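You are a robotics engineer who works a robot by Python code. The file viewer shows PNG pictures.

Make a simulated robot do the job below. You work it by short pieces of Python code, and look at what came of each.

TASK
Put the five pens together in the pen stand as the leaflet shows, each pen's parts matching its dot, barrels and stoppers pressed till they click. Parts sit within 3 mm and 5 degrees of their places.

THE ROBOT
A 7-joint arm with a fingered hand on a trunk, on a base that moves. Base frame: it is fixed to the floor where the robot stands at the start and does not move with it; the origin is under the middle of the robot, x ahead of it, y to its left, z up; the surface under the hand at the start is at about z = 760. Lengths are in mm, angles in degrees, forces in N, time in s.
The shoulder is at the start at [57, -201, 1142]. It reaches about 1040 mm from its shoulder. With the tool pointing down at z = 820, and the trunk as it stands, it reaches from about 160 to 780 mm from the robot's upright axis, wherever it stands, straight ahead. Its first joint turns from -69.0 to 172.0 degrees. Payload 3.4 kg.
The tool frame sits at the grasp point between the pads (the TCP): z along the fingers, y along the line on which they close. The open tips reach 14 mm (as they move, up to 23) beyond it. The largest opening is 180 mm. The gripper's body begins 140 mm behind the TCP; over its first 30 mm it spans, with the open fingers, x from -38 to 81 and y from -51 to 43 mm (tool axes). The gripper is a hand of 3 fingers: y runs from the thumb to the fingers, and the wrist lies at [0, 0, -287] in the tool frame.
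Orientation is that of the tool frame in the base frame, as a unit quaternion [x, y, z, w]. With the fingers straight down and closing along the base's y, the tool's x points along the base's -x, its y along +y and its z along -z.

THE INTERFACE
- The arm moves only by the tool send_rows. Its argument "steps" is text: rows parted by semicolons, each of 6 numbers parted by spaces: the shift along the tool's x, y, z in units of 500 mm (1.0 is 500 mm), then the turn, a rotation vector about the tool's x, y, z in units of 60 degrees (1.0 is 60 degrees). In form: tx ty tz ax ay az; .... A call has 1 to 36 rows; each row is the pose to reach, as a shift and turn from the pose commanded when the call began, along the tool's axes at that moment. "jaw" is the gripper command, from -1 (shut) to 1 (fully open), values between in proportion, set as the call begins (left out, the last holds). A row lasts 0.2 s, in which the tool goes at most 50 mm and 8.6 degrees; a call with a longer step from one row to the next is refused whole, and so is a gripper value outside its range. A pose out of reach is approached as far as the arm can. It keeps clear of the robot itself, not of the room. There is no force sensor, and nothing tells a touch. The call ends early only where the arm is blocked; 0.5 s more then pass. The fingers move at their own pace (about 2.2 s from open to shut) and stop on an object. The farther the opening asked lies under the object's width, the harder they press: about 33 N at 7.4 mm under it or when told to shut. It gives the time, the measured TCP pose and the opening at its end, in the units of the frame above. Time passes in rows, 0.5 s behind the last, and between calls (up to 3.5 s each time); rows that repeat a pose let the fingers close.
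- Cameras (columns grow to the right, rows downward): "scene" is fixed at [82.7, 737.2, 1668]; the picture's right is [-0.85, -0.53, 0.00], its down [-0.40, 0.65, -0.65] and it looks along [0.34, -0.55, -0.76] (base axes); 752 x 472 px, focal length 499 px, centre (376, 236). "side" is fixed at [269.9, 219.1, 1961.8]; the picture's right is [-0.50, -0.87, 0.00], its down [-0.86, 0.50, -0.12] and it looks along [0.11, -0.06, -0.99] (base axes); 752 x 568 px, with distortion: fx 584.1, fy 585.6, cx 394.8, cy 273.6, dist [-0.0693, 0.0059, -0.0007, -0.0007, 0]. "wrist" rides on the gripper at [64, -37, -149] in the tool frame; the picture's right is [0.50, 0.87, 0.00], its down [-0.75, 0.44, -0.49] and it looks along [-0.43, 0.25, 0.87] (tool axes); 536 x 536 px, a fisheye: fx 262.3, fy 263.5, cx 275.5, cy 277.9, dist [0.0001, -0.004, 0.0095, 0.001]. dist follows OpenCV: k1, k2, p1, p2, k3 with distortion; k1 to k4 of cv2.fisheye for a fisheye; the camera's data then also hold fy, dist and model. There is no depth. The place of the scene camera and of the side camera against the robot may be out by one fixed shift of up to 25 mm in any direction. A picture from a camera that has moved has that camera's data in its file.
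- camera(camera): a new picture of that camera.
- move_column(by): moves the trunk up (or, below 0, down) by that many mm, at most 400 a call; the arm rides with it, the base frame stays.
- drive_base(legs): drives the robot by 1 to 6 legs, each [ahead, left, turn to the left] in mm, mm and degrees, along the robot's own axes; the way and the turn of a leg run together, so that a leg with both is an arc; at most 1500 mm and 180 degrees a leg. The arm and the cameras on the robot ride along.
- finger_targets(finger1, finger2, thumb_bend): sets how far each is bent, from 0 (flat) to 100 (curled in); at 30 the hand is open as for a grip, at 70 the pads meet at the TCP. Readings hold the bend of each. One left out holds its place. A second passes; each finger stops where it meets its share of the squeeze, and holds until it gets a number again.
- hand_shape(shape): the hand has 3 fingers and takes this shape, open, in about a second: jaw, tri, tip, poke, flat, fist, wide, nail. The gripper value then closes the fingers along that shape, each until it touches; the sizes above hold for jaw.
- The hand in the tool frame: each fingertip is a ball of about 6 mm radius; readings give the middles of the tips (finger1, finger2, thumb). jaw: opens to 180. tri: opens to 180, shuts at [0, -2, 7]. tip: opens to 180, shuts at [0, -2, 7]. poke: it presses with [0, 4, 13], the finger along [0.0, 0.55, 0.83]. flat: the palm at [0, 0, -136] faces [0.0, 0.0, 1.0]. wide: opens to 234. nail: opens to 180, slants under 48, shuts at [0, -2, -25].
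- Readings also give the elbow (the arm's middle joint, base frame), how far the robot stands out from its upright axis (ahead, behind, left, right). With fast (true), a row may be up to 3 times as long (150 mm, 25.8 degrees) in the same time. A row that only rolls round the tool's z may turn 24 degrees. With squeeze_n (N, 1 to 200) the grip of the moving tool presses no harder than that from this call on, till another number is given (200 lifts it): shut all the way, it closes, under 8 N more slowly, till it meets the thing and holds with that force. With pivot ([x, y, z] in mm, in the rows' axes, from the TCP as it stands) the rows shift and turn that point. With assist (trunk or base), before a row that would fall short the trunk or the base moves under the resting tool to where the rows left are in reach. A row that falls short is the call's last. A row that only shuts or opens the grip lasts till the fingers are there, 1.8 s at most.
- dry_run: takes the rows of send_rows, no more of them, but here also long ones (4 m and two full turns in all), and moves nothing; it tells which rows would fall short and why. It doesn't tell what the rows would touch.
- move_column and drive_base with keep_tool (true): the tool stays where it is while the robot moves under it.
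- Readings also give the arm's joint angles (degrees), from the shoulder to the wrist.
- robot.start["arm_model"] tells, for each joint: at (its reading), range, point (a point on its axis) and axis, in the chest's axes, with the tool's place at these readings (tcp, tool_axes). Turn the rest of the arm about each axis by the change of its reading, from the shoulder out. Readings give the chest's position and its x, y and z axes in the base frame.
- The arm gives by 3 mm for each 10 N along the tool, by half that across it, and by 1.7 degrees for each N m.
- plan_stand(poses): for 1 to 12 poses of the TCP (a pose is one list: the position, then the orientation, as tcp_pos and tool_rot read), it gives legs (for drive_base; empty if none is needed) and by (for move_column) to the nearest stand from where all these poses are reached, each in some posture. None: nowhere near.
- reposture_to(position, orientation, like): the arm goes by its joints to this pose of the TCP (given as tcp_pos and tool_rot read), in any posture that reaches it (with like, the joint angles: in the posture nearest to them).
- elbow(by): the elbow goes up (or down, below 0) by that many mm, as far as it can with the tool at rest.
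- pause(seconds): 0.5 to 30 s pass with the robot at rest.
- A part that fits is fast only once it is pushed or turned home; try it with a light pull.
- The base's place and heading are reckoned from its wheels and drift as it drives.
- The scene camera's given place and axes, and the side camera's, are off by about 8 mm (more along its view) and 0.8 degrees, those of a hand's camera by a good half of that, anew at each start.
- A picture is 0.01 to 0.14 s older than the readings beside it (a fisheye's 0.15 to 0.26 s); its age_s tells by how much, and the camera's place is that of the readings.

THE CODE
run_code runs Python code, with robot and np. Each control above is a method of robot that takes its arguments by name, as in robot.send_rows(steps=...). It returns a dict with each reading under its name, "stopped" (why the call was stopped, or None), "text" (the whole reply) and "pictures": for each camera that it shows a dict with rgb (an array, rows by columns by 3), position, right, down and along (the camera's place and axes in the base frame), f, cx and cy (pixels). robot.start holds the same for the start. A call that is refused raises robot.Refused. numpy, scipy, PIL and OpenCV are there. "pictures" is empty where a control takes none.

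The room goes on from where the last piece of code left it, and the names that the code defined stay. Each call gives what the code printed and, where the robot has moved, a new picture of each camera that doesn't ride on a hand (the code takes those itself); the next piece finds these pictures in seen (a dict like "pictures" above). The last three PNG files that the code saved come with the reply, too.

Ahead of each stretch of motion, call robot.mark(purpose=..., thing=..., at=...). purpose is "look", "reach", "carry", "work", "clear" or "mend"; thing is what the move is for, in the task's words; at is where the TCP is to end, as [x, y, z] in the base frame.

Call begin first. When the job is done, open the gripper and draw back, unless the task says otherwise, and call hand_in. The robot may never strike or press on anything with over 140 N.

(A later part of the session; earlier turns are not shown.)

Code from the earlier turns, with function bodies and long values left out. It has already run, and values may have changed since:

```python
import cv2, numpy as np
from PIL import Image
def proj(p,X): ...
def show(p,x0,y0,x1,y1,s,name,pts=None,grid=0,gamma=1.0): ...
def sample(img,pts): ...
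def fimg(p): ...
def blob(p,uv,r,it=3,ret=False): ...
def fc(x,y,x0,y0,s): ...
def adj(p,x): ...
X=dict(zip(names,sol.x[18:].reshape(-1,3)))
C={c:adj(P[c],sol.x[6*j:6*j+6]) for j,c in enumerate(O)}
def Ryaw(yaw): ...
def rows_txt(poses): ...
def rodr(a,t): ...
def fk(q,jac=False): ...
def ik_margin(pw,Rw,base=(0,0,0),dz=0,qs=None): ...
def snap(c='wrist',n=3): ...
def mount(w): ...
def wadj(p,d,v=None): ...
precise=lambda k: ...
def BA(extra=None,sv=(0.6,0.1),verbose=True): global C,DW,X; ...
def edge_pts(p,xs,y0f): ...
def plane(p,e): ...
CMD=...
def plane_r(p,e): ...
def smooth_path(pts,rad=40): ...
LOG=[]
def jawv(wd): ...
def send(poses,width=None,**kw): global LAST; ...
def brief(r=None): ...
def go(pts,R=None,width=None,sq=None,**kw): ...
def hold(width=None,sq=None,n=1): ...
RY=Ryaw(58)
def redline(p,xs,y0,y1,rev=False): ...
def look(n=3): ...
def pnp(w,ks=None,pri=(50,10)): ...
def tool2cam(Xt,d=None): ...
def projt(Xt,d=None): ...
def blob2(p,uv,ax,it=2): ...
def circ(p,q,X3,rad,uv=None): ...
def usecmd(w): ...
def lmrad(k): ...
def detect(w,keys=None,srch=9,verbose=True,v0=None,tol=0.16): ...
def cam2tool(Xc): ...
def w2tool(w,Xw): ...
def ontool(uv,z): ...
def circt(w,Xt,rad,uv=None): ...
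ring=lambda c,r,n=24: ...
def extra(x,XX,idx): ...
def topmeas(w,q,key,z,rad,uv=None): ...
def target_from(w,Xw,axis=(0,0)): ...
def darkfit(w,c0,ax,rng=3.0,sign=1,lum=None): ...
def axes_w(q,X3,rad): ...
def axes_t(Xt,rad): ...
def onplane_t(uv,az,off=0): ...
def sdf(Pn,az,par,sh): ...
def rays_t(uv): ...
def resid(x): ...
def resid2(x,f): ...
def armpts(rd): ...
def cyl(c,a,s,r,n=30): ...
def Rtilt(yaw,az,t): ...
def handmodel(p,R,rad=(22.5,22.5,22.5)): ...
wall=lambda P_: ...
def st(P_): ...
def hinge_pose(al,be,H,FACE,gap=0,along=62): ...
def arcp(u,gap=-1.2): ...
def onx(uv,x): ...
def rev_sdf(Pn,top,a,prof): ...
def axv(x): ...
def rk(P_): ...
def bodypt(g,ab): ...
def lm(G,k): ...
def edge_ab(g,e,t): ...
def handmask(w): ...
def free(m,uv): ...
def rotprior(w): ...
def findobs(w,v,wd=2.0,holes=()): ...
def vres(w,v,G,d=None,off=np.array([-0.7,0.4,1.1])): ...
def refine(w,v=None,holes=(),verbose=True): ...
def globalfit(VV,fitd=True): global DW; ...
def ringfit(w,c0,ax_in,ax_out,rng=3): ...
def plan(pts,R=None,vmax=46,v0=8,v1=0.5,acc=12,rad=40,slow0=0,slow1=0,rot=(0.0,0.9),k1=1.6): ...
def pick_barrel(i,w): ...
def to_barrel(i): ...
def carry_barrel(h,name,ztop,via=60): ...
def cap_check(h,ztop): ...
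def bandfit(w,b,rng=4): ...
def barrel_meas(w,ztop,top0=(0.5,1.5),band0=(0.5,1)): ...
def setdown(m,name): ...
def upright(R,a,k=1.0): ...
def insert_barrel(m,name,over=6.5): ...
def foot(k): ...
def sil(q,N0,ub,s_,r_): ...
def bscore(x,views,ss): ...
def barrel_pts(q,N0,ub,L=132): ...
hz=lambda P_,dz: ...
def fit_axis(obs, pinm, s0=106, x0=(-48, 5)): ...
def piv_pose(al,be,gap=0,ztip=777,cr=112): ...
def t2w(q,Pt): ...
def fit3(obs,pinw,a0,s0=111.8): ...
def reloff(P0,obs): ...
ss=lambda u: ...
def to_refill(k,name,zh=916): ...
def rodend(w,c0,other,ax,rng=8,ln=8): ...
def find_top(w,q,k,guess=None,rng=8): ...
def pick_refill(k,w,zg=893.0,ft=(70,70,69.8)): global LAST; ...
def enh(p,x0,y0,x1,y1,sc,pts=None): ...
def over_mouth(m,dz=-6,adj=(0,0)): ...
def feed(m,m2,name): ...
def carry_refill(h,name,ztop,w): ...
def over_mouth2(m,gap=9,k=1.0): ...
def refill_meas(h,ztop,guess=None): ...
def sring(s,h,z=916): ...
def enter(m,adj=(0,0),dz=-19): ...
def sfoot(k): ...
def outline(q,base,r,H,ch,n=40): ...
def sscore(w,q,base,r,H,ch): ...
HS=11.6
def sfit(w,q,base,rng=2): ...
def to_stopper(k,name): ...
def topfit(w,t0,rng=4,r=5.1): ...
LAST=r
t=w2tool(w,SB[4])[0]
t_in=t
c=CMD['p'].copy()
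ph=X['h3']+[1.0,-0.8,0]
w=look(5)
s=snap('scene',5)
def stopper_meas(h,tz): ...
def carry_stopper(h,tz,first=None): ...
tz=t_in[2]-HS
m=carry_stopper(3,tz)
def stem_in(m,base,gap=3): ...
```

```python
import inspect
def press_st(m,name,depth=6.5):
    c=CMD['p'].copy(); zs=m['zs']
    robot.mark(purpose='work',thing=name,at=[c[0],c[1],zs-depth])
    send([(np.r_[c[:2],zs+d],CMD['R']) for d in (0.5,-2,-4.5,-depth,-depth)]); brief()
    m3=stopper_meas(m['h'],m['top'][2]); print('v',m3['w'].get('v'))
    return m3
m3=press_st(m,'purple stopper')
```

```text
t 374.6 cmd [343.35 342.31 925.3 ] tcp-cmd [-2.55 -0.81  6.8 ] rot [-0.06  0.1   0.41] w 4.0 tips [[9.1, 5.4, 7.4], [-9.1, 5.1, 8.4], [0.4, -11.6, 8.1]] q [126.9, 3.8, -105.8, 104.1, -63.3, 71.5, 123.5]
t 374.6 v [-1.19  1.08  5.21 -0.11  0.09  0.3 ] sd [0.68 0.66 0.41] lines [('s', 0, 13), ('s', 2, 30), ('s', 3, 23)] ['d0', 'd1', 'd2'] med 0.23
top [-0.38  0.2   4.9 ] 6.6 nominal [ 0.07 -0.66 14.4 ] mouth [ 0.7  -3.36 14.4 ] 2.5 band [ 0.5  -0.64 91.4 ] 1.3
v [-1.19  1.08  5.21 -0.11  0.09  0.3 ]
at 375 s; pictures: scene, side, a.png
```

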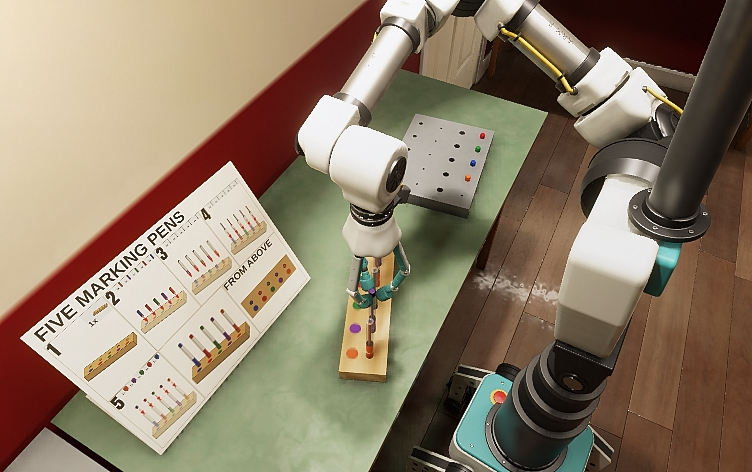

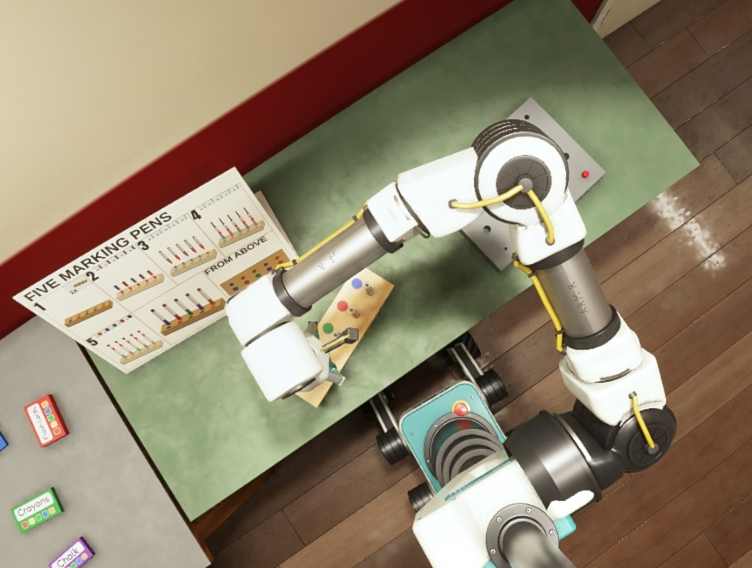

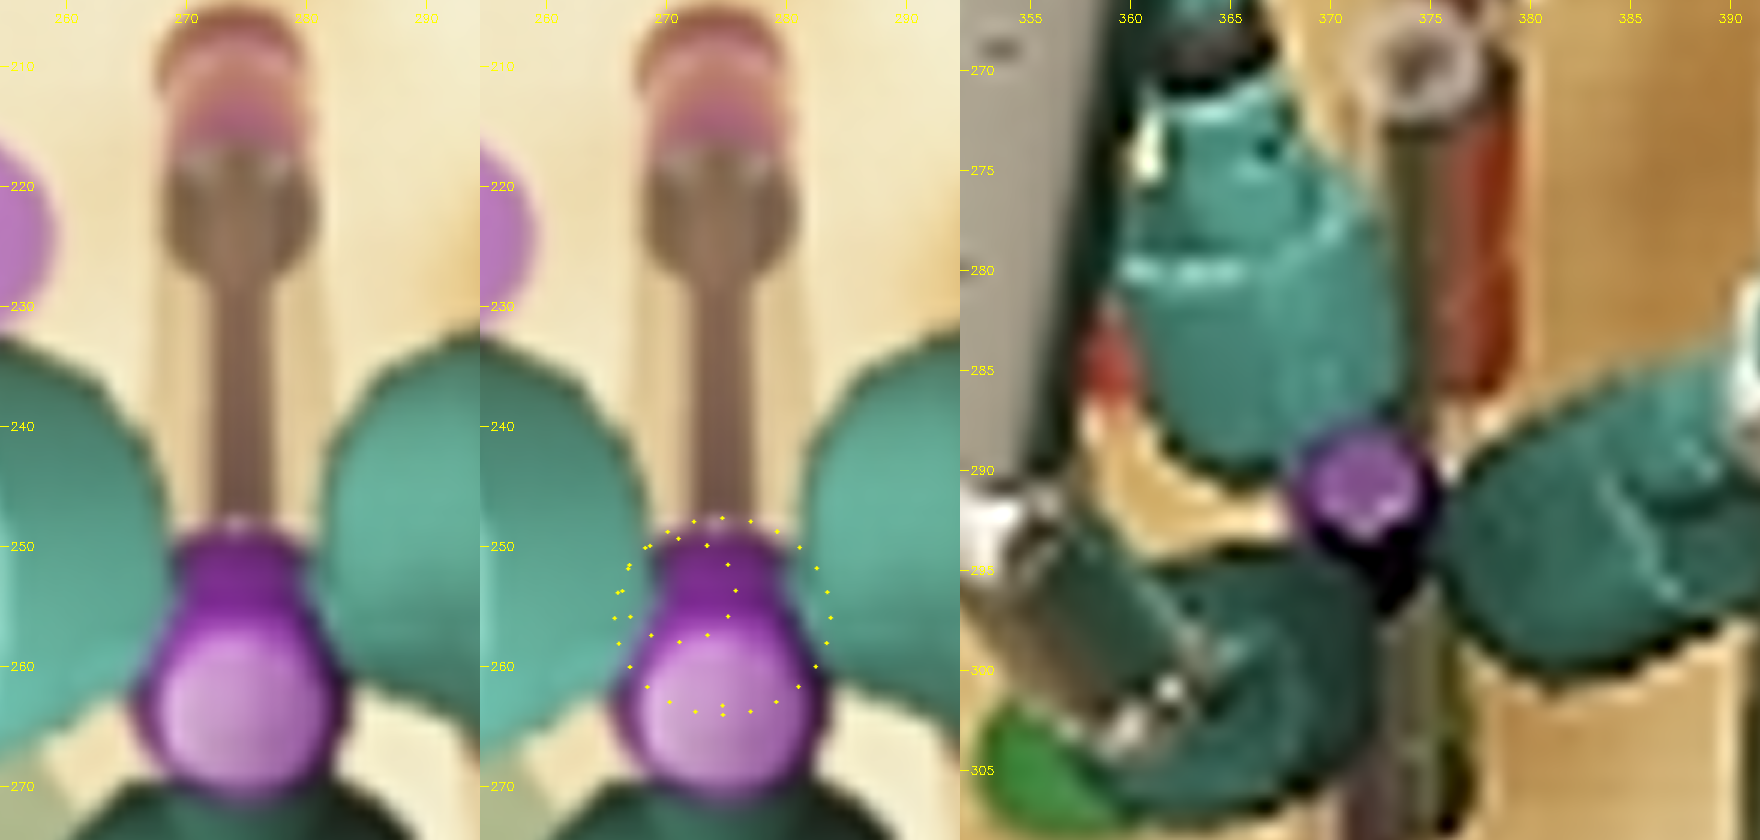

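```python
def pull_st(m,m3,up=9):
    c=CMD['p'].copy(); zs=m['zs']
    send([(np.r_[c[:2],zs+d],CMD['R']) for d in (-3,1,5,up-1,up)]); brief()
    m4=stopper_meas(m['h'],m['top'][2]); print('v',m4['w'].get('v'))
    u=m4['u']; ub=proj(C['scene'],X[f"h{m['h']}"]+[0,0,30])[0]
    Image.fromarray(np.hstack([show(mm['w'],255,185,295,275,9,None,None,10) for mm in (m3,m4)]+[show(mm['s'],u[0]-18,u[1]-16,u[0]+18,u[1]+65,10,None,None,10)[:810] for mm in (m3,m4)])).save('b.png')
    return m4
m4=pull_st(m,m3)
```

```text
t 376.0 cmd [343.35 342.31 940.8 ] tcp-cmd [-2.85  0.49  1.7 ] rot [-0.16  0.04  0.41] w 4.9 tips [[9.8, 6.3, 8.9], [-9.1, 5.1, 8.4], [0.4, -11.6, 8.1]] q [127.7, 4.1, -104.9, 103.9, -62.3, 72.7, 123.1]
t 376.0 v [-1.52  0.76 -2.11 -0.29 -0.01  0.4 ] sd [0.9  0.66 0.45] lines [('s', 0, 13), ('s', 2, 30), ('s', 3, 23)] ['d0', 'd1', 'd2'] med 0.23
top [-0.53  0.23  4.9 ] 6.7 nominal [-0.78 -0.35 22.34] mouth [-0.3   0.3  22.34] 2.8 band [-3.23  0.63 99.34] 1.31
v [-1.52  0.76 -2.11 -0.29 -0.01  0.4 ]
at 376 s; pictures: scene, side, a.png, b.png
```

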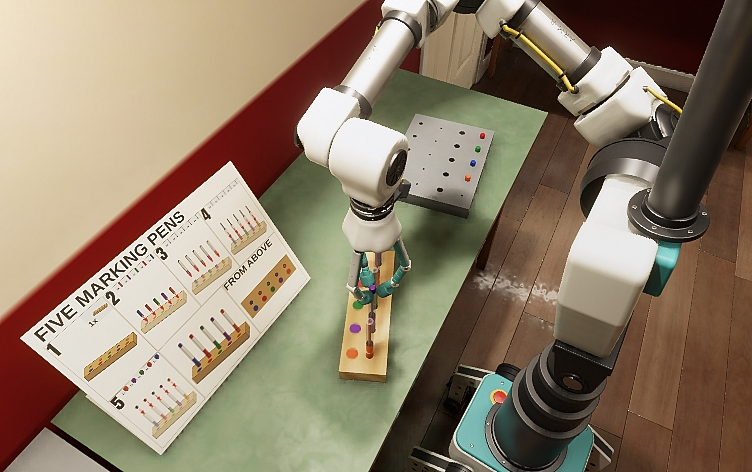

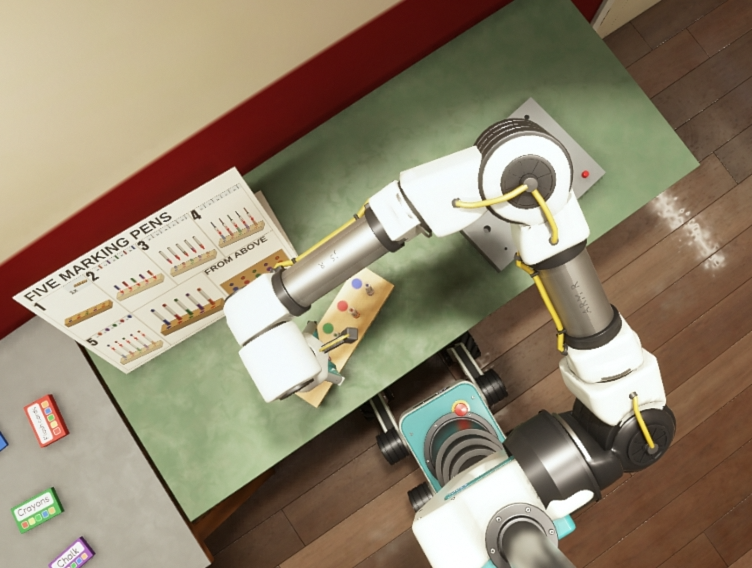

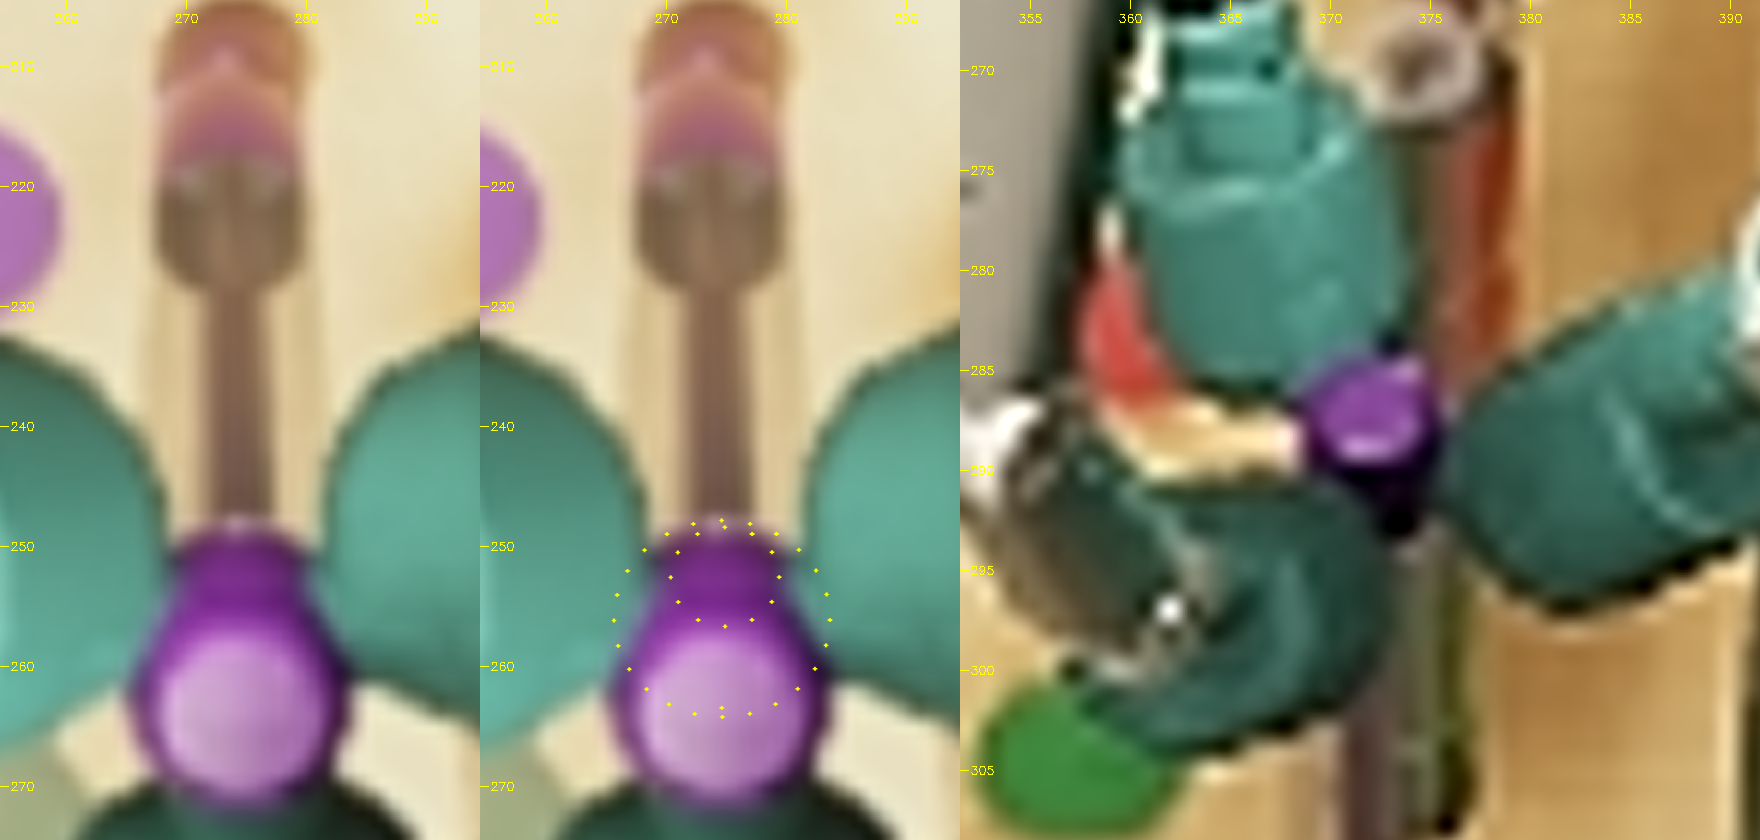

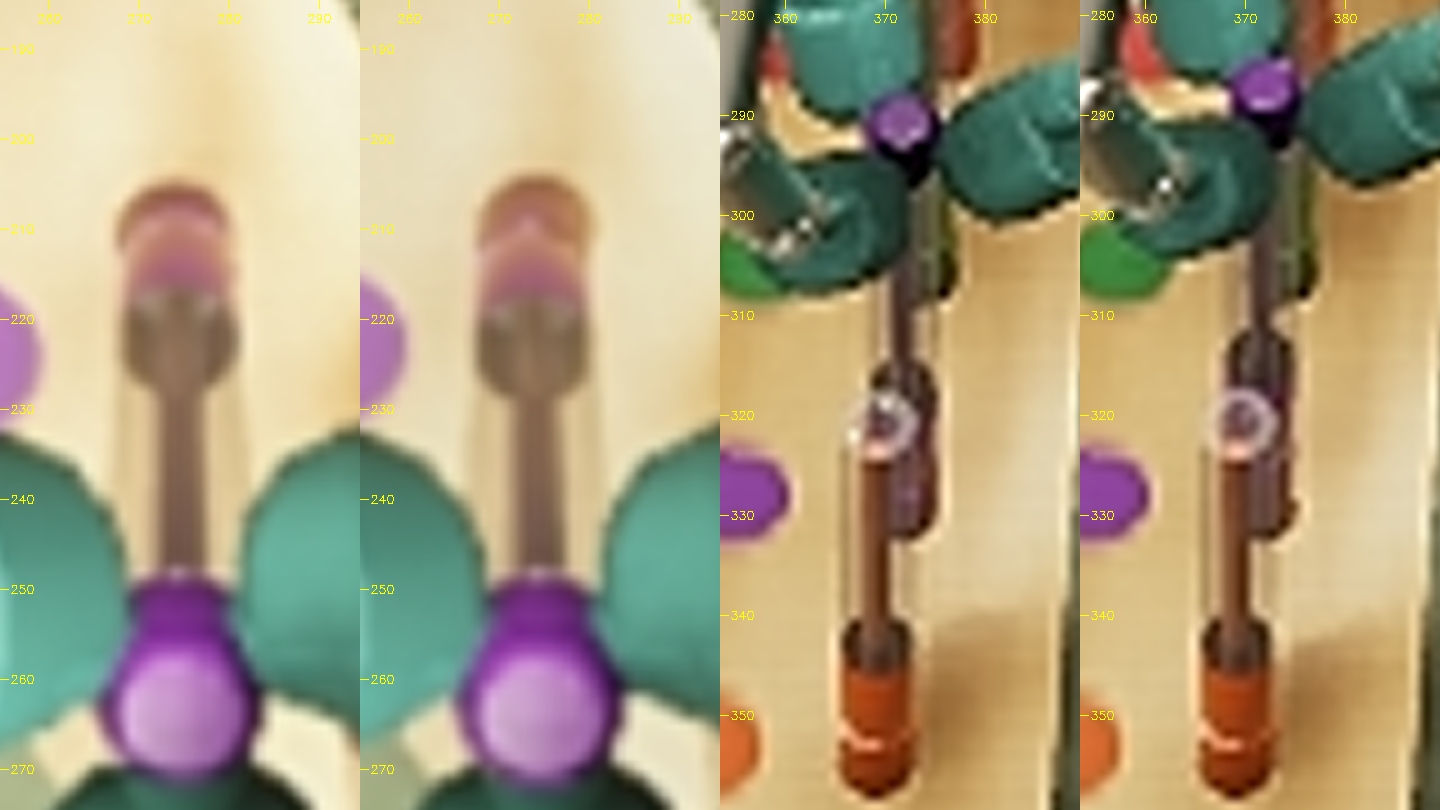

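```python
def setdown_st(m,name,d=-2.5):
    c=CMD['p'].copy(); zs=m['zs']
    send([(np.r_[c[:2],zs+x],CMD['R']) for x in (5,1,d+0.7,d)]); brief()
    robot.mark(purpose='clear',thing=name,at=[c[0],c[1],962])
    hold(3,28)
setdown_st(m,'purple stopper')
w,t=to_stopper(3,'orange stopper')
```

```text
t 377.0 cmd [343.35 342.31 929.3 ] tcp-cmd [-2.65 -0.71  2.9 ] rot [-0.16  0.04  0.41] w 4.8 tips [[9.8, 6.3, 8.9], [-9.1, 5.1, 8.4], [0.4, -11.6, 8.1]] q [127.0, 3.8, -105.6, 104.1, -63.2, 71.8, 123.5]
t 377.8 cmd [343.35 342.31 929.3 ] tcp-cmd [-3.75 -0.91  1.9 ] rot [-0.17  0.3   0.41] w 7.3 tips [[7.9, 6.0, 8.7], [-6.3, 5.1, 7.5], [-0.5, -8.2, 6.8]] q [126.9, 3.8, -105.7, 104.1, -63.2, 71.7, 123.5]
t 381.8 cmd [ 366.68 -127.4   828.  ] tcp-cmd [-1.88 -0.9   2.5 ] rot [-0.21  0.14  0.41] w 0.0 tips [[4.9, 3.0, 8.3], [-1.8, 0.9, 7.1], [0.1, -4.6, 7.7]] q [120.9, 83.0, -118.5, 124.8, -90.9, 84.7, 72.9]
t 381.8 v [-1.64  0.97  0.98 -0.27  0.1   0.42] sd [0.2  0.26 0.18] lines [('r', 1, 18), ('r', 2, 28), ('r', 3, 26)] ['rh0', 'rh1', 'rh2', 'rh4'] med 0.22
stopper [2.47 2.59 0.  ] 2.8 [[-4.9  -1.48 35.51]]
t 383.1 cmd [ 370.7  -124.14  809.  ] tcp-cmd [-1.5   0.14  9.7 ] rot [-0.16  0.04  0.41] w 0.0 tips [[6.1, 2.2, 7.3], [-2.6, -0.3, 7.5], [0.1, -4.6, 7.7]] q [120.0, 81.3, -120.4, 123.8, -91.8, 82.2, 73.4]
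t 383.1 v [-2.3   0.19  1.15 -0.33  0.12  0.47] sd [0.56 1.32 1.3 ] lines [('r', 2, 26)] [] med 0.15
stopper [-2.67 -2.26  0.  ] 2.4 [ 5.7   1.9  16.66]
at 383 s; pictures: scene, side, a.png
```

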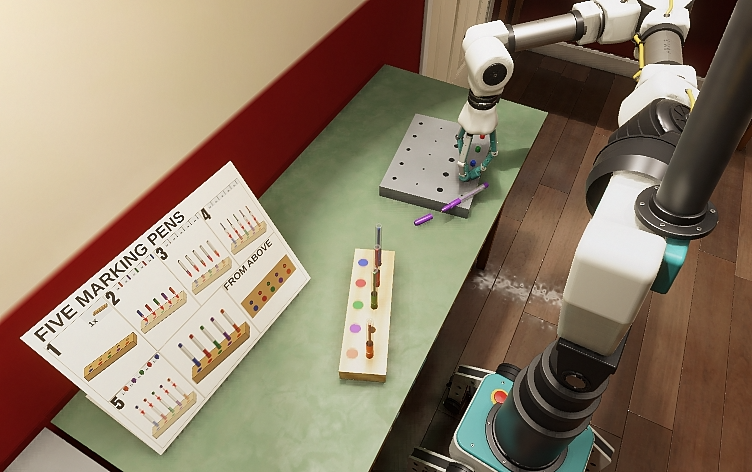

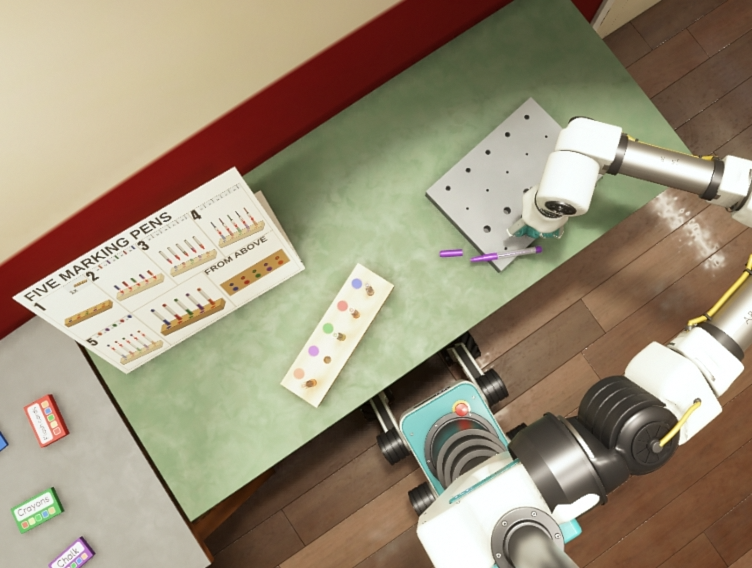

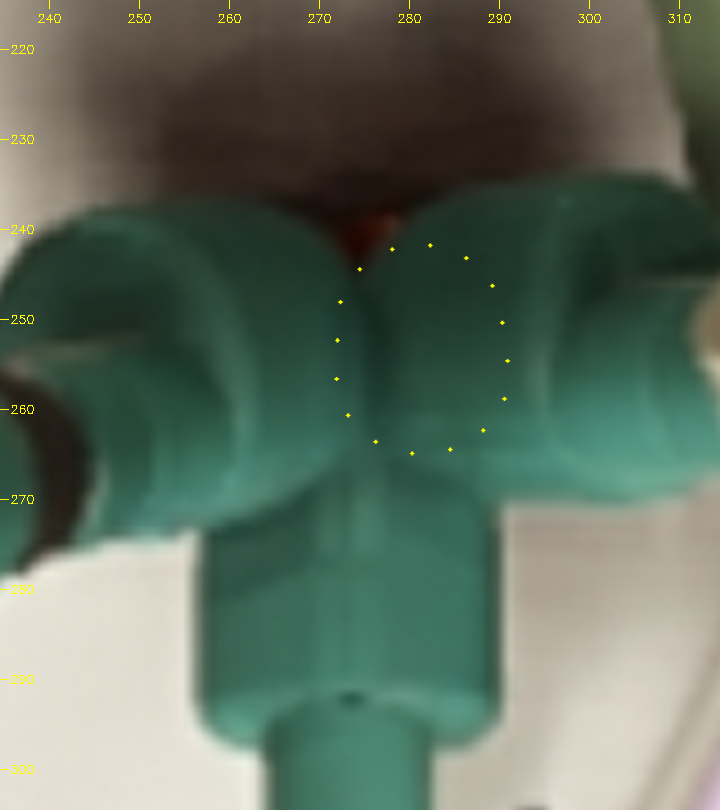

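```python
s=snap('scene',6); d=snap('side',6); w=look(4)
Image.fromarray(np.hstack([show(s,400,150,510,240,8,None,None,10),show(d,430,195,560,285,8,None,None,10)])).save('a.png')
show(w,0,0,536,536,2,'b.png',None,50)
print(LAST['text'] if 'text' in LAST else '')
```

```text
t: 383.1
tcp_pos: [369.2, -124.0, 818.7]
tool_rot: [-0.488, 0.873, -0.001, -0.001]
grip_width: 0.0
shape: jaw
bend: [70.0, 71.0, 70.0]
fingertips: [[6.1, 2.2, 7.3], [-2.6, -0.3, 7.5], [0.1, -4.6, 7.7]]
joint angles: [120.0, 81.3, -120.4, 123.8, -91.8, 82.2, 73.4]
elbow: [129.2, -376.7, 1160.4]
joints allow a turn about the tool's z of: [100.0, -240.0]
trunk travel left (down, up): [-248.0, 294.0]
robot x, y, heading: [-8.5, 201.1, -0.1]
stands out: [477.0, 270.0, 266.0, 658.0]
chest position: [22.8, 194.6, 1145.4]
chest axes: [[0.9924, 0.0021, -0.123], [-0.0016, 1.0, 0.0044], [0.123, -0.0041, 0.9924]]
at 383 s; pictures: a.png, b.png
```

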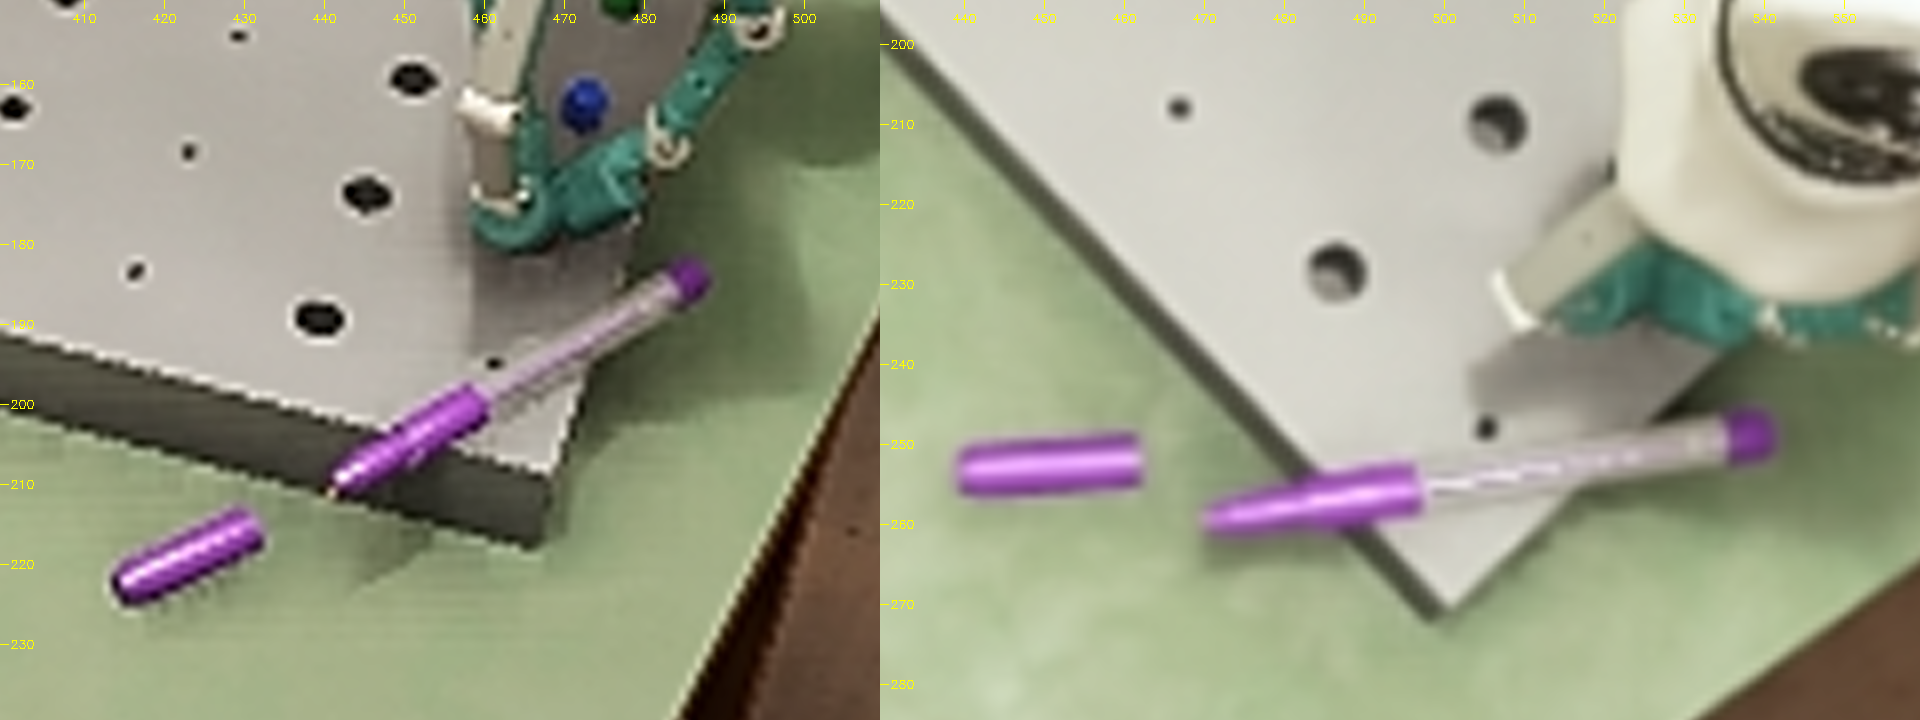

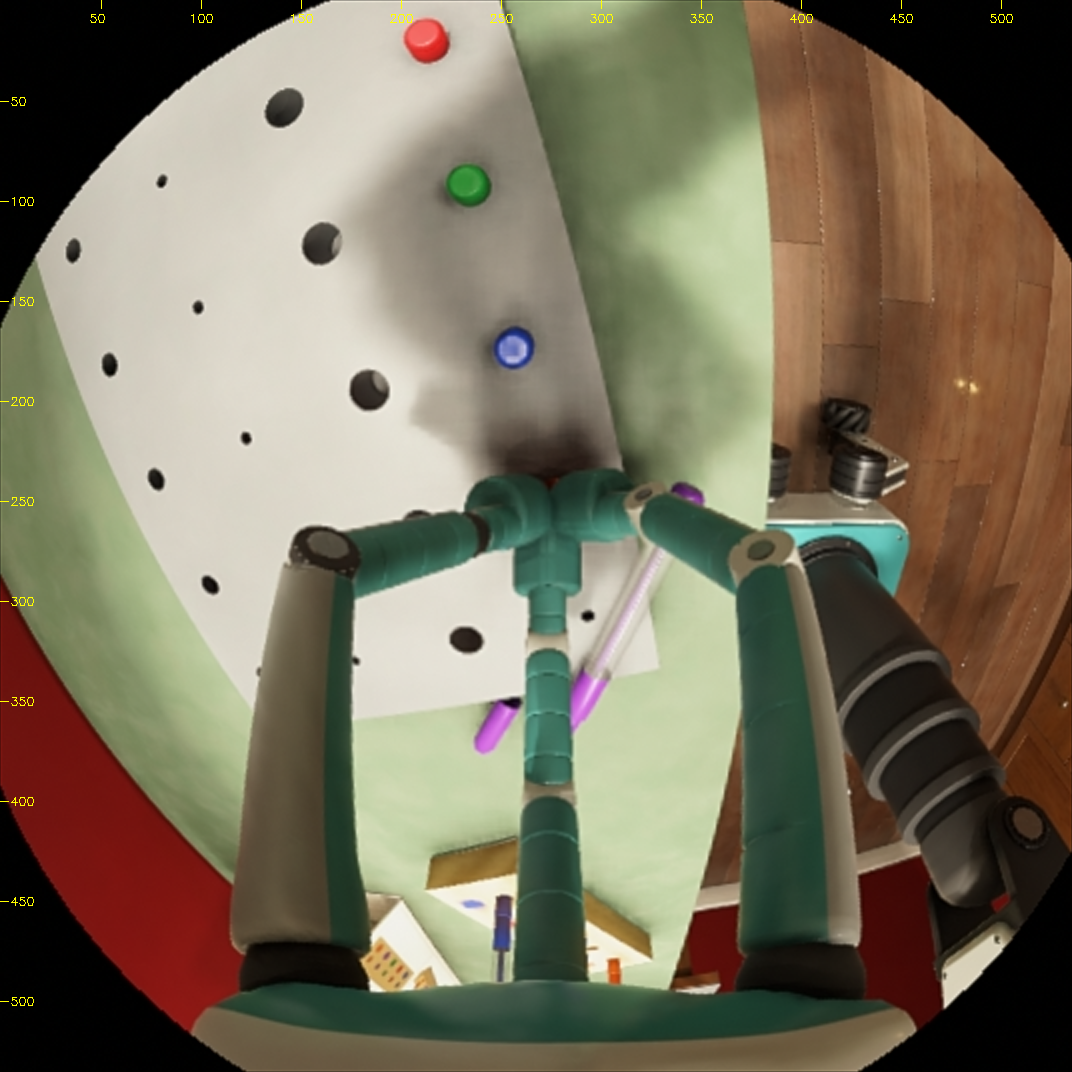

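```python
import linecache
ks=[k for k in linecache.cache if not k.endswith('.py')]
print(len(ks),ks[:5],ks[-5:])
Image.fromarray(np.hstack([show(s,325,215,415,385,6,None,None,10),show(d,270,250,410,420,6,None,None,10)])).save('a.png')
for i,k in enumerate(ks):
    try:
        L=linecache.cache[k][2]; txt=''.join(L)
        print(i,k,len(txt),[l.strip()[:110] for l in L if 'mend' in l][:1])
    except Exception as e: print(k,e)
```

```text
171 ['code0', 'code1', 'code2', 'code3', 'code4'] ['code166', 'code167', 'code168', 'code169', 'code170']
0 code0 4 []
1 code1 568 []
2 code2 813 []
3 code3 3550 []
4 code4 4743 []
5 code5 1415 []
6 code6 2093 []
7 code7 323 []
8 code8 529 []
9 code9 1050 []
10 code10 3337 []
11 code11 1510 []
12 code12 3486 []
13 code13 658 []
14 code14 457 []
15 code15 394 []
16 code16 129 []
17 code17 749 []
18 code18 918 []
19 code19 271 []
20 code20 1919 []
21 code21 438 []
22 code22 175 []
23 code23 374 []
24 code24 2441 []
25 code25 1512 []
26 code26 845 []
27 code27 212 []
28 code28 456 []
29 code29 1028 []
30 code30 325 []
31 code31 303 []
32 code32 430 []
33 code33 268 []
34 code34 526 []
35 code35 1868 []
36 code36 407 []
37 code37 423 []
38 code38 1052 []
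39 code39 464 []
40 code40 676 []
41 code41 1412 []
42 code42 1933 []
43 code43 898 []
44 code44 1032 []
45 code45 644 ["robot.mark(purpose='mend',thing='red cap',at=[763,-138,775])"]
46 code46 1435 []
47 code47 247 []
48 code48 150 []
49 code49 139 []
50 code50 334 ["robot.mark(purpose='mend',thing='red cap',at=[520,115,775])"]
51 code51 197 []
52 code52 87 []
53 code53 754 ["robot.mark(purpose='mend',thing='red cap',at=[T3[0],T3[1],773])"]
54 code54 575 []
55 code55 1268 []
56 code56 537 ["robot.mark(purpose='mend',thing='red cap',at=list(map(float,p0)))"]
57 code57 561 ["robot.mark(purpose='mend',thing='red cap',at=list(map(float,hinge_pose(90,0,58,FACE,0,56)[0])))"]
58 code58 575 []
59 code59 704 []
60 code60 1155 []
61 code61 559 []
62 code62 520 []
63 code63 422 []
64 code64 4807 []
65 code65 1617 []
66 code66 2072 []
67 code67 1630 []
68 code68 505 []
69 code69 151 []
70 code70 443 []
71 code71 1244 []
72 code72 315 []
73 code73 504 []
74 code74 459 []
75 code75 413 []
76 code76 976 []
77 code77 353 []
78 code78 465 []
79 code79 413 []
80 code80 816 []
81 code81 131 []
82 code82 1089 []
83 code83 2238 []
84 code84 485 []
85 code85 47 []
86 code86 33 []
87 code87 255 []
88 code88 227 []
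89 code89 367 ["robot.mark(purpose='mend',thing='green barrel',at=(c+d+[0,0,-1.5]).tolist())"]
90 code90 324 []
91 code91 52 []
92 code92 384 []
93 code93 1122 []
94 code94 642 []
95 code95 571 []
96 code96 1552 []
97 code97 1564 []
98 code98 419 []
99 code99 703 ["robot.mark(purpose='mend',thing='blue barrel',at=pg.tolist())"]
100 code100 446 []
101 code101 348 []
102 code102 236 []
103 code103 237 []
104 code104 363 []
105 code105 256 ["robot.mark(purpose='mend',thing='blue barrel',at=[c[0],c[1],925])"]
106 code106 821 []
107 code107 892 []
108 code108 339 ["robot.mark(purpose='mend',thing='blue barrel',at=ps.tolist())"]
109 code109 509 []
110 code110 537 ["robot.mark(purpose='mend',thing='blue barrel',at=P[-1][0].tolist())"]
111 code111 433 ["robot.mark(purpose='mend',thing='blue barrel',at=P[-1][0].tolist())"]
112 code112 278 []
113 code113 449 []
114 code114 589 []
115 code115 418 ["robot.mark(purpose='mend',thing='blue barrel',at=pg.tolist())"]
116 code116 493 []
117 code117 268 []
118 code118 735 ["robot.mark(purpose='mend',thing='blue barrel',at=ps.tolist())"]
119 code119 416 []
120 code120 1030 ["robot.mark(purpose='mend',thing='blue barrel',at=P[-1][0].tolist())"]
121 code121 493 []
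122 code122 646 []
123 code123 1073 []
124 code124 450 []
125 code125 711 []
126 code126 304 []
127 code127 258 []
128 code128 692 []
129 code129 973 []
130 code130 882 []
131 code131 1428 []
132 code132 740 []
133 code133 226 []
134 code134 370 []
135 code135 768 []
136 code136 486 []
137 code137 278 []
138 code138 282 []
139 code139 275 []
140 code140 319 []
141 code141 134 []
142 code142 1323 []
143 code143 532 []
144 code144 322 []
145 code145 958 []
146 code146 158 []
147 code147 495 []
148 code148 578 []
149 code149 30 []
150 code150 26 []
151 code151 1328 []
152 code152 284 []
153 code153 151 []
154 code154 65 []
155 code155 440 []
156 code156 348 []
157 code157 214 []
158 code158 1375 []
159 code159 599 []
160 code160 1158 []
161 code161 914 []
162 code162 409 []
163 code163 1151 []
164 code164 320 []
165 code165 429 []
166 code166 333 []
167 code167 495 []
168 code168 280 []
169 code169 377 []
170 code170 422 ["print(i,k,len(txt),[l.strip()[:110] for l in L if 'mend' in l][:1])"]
at 383 s; pictures: a.png
```

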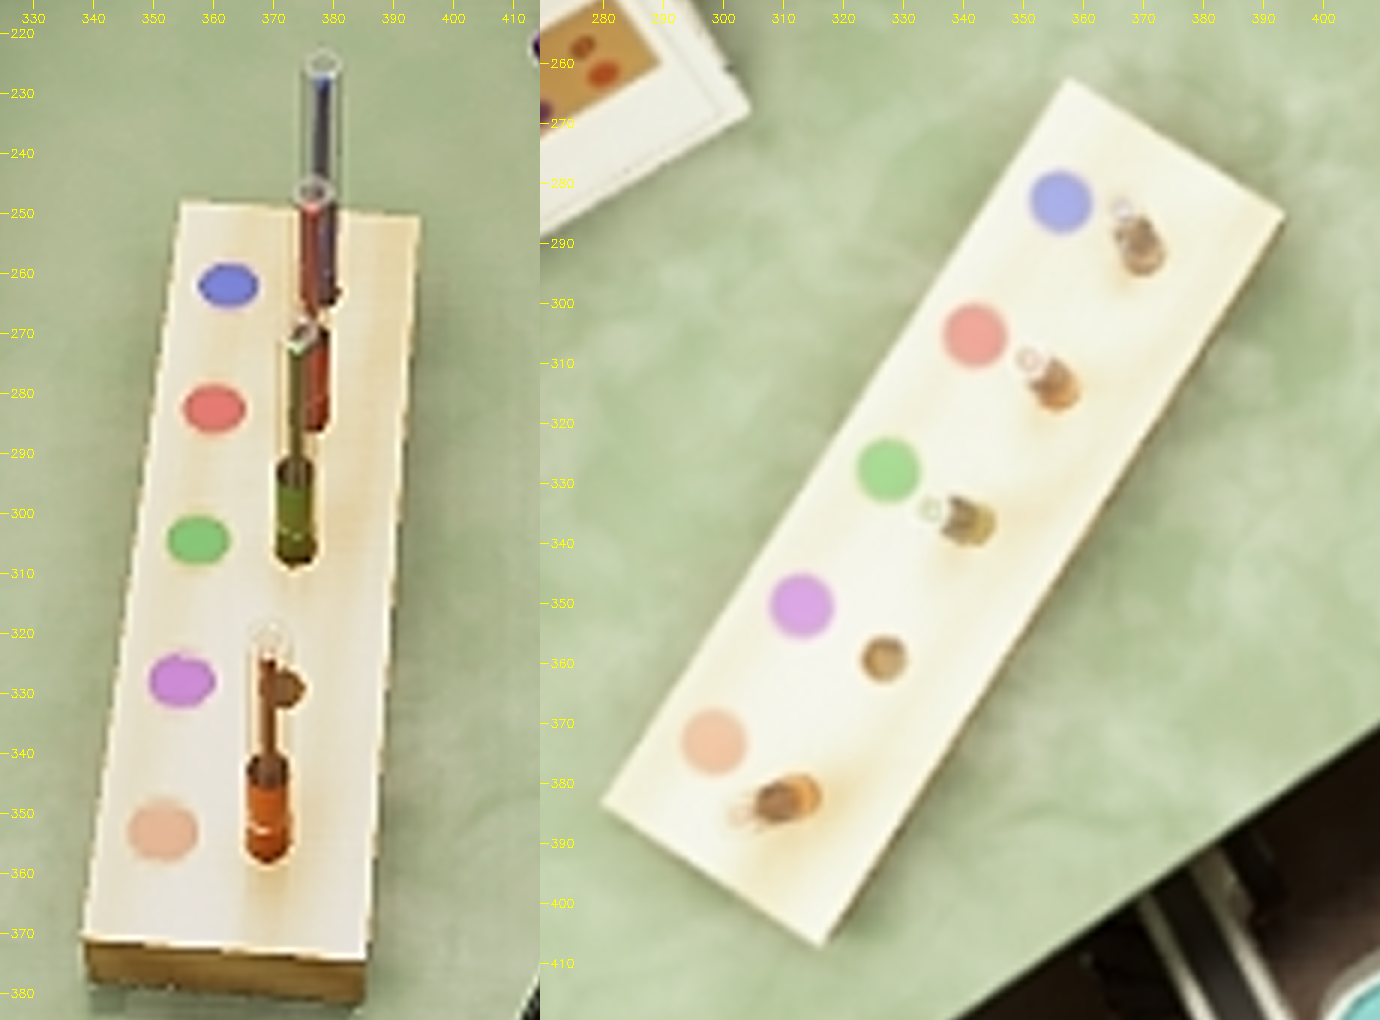

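```python
for p_,R_,r in LOG:
    if 60<r['t']<125 or 215<r['t']<275:
        z=R_.apply([0,0,1]); print(r['t'],np.round(p_,1),'tilt',round(np.degrees(np.arccos(-z[2])),1),'w',r['grip_width'],r['fingertips'],np.round(r['joint angles']).astype(int).tolist())
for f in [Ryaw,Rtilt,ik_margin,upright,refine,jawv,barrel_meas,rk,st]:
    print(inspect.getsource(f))
```

```text
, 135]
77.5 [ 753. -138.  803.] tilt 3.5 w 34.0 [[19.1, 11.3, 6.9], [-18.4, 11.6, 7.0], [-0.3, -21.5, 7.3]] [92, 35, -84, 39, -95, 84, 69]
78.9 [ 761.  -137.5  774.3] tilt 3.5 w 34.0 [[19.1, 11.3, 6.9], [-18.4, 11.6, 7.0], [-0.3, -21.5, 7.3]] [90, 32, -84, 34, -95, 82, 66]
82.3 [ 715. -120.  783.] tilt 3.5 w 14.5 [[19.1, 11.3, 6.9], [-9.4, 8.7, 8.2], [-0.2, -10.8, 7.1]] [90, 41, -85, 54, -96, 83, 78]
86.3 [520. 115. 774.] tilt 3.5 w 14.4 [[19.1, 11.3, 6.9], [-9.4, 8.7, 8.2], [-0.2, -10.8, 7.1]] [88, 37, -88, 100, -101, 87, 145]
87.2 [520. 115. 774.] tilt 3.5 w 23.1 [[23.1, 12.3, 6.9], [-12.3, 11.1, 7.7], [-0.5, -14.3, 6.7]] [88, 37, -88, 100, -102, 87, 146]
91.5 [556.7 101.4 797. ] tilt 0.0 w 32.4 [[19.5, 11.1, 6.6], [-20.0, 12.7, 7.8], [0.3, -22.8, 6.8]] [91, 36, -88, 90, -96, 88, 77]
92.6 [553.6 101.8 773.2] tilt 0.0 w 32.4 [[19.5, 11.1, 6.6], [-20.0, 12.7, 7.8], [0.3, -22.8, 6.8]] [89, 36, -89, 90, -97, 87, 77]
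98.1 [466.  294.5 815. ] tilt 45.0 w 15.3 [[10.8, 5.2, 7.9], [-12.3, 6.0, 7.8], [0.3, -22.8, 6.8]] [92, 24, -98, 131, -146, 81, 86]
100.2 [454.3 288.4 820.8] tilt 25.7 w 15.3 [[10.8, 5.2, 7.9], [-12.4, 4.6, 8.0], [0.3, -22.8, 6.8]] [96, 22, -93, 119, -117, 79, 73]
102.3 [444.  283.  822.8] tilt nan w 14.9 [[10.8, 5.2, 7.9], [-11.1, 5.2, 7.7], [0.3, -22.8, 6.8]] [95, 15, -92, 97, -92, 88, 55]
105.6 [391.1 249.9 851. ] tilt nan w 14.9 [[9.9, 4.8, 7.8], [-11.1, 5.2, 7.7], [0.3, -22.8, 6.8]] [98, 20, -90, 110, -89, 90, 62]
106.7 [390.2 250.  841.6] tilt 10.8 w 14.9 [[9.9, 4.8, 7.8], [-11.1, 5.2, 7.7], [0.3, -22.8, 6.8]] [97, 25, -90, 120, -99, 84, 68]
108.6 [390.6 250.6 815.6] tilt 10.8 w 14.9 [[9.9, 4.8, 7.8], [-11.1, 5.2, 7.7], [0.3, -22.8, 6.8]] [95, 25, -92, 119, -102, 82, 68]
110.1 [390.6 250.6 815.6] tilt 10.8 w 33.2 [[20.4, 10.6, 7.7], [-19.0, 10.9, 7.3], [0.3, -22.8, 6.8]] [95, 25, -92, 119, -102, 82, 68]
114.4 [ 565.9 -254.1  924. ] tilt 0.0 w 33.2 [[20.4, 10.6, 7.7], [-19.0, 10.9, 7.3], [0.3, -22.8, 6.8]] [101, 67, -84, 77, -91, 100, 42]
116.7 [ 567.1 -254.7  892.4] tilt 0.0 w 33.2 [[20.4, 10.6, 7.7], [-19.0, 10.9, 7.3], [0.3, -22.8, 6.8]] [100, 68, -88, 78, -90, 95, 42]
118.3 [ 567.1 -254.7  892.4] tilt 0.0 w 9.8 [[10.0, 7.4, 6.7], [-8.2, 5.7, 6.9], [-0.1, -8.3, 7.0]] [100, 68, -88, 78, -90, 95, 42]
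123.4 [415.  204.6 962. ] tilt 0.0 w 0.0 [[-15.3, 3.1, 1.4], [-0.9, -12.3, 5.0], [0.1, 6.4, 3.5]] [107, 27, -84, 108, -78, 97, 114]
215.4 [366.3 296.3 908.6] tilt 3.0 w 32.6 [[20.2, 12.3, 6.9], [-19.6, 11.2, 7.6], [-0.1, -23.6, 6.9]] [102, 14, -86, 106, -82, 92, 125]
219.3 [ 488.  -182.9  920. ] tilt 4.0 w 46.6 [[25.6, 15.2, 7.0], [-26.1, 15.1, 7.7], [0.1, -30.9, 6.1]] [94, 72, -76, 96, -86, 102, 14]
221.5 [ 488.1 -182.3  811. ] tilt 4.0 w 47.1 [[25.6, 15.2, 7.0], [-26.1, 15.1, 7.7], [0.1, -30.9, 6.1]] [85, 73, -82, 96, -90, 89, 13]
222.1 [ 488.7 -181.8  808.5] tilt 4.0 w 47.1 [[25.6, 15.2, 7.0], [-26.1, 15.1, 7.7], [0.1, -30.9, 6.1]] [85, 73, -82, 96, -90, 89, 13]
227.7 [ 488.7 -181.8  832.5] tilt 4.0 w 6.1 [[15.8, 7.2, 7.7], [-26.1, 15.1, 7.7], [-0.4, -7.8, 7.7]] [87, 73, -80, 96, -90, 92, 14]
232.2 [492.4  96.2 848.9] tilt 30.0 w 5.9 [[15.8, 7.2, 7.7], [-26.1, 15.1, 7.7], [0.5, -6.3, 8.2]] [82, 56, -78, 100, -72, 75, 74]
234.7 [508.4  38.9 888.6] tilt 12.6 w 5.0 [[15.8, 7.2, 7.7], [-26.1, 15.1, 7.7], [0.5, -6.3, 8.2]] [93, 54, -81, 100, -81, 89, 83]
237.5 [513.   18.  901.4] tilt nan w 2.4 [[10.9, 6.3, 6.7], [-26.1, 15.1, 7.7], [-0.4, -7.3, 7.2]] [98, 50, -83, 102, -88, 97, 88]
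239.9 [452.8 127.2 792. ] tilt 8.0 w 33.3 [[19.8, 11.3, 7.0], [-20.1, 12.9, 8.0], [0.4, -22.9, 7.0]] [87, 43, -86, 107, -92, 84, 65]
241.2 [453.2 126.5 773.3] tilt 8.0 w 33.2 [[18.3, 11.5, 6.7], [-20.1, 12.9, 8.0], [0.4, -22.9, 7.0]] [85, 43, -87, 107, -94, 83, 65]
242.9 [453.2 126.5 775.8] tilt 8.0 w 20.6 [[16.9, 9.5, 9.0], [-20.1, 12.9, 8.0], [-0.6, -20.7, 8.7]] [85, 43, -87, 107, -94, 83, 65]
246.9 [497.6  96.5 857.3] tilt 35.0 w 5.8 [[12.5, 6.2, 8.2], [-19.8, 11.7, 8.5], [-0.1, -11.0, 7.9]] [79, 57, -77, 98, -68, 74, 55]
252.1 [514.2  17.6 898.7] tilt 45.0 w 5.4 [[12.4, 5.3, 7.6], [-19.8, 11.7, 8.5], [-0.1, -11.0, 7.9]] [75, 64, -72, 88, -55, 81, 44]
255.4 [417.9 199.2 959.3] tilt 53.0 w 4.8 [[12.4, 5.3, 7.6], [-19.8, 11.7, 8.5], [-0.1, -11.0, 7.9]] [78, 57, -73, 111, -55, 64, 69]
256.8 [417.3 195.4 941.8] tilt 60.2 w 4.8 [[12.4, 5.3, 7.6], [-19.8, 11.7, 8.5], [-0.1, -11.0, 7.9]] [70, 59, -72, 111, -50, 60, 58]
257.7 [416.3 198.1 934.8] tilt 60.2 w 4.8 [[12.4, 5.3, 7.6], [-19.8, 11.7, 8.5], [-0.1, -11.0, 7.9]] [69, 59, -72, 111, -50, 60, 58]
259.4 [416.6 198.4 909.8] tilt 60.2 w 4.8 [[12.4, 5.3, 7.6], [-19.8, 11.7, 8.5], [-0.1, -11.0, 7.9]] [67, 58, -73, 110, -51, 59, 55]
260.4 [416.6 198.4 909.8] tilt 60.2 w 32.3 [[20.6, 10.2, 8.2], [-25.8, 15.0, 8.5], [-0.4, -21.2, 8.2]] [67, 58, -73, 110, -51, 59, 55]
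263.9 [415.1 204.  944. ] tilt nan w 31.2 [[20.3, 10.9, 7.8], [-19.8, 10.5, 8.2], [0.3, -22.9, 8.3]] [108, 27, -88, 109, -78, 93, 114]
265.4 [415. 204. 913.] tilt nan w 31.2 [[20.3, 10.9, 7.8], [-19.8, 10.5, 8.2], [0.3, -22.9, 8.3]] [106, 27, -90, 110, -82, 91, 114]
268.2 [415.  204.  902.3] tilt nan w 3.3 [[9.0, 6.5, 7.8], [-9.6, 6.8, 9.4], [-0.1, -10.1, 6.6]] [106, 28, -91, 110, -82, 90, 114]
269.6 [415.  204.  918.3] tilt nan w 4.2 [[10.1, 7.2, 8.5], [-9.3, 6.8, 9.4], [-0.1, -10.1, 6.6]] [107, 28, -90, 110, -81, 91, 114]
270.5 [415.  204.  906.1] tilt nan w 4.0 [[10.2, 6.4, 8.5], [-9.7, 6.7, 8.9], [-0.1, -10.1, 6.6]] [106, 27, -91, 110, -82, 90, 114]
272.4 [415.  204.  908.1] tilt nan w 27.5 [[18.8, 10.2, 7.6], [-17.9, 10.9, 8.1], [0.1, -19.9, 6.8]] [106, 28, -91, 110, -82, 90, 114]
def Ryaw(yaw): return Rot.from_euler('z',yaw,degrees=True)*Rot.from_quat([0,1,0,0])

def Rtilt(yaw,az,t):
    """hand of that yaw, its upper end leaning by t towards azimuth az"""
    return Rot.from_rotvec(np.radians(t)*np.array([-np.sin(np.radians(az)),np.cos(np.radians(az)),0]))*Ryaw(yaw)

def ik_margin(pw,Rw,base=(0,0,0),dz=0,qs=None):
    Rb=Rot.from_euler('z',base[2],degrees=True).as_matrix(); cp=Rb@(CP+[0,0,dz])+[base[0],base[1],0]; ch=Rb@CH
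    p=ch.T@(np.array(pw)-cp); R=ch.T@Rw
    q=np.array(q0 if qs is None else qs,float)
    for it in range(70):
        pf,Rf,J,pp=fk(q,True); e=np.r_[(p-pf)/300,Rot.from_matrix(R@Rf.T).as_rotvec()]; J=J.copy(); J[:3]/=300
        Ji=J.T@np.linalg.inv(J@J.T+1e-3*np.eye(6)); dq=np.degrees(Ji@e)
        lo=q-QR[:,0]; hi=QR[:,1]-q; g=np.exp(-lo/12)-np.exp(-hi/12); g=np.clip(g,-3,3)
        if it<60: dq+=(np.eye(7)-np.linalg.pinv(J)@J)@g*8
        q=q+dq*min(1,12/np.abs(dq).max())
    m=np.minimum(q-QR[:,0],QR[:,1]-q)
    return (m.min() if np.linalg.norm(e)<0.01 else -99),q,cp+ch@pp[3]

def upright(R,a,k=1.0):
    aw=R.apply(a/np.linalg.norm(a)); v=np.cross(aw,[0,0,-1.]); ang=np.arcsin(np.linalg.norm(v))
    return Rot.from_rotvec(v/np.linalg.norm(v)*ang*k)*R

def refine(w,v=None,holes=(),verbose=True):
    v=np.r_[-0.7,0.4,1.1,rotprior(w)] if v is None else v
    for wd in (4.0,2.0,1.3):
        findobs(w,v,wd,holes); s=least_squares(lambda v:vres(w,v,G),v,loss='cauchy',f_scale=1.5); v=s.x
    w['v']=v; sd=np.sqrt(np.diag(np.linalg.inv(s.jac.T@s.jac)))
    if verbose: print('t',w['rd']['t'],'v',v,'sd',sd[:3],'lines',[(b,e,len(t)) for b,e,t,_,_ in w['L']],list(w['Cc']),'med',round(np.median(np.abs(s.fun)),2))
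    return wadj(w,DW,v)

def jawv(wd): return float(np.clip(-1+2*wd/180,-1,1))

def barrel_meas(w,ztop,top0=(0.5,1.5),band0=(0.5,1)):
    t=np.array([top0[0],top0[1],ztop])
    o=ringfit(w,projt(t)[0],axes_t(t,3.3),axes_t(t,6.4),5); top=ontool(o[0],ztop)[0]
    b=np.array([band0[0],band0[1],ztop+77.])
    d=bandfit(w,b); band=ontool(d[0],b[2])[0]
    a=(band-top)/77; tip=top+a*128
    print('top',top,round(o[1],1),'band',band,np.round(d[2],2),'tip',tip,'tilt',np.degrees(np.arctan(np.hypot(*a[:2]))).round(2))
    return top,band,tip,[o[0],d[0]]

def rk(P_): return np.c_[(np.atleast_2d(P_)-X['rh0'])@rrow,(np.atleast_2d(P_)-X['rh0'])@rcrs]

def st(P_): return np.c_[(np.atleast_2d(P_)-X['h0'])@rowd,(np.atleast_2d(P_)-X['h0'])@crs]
at 383 s; pictures: none, as the robot has not moved
```

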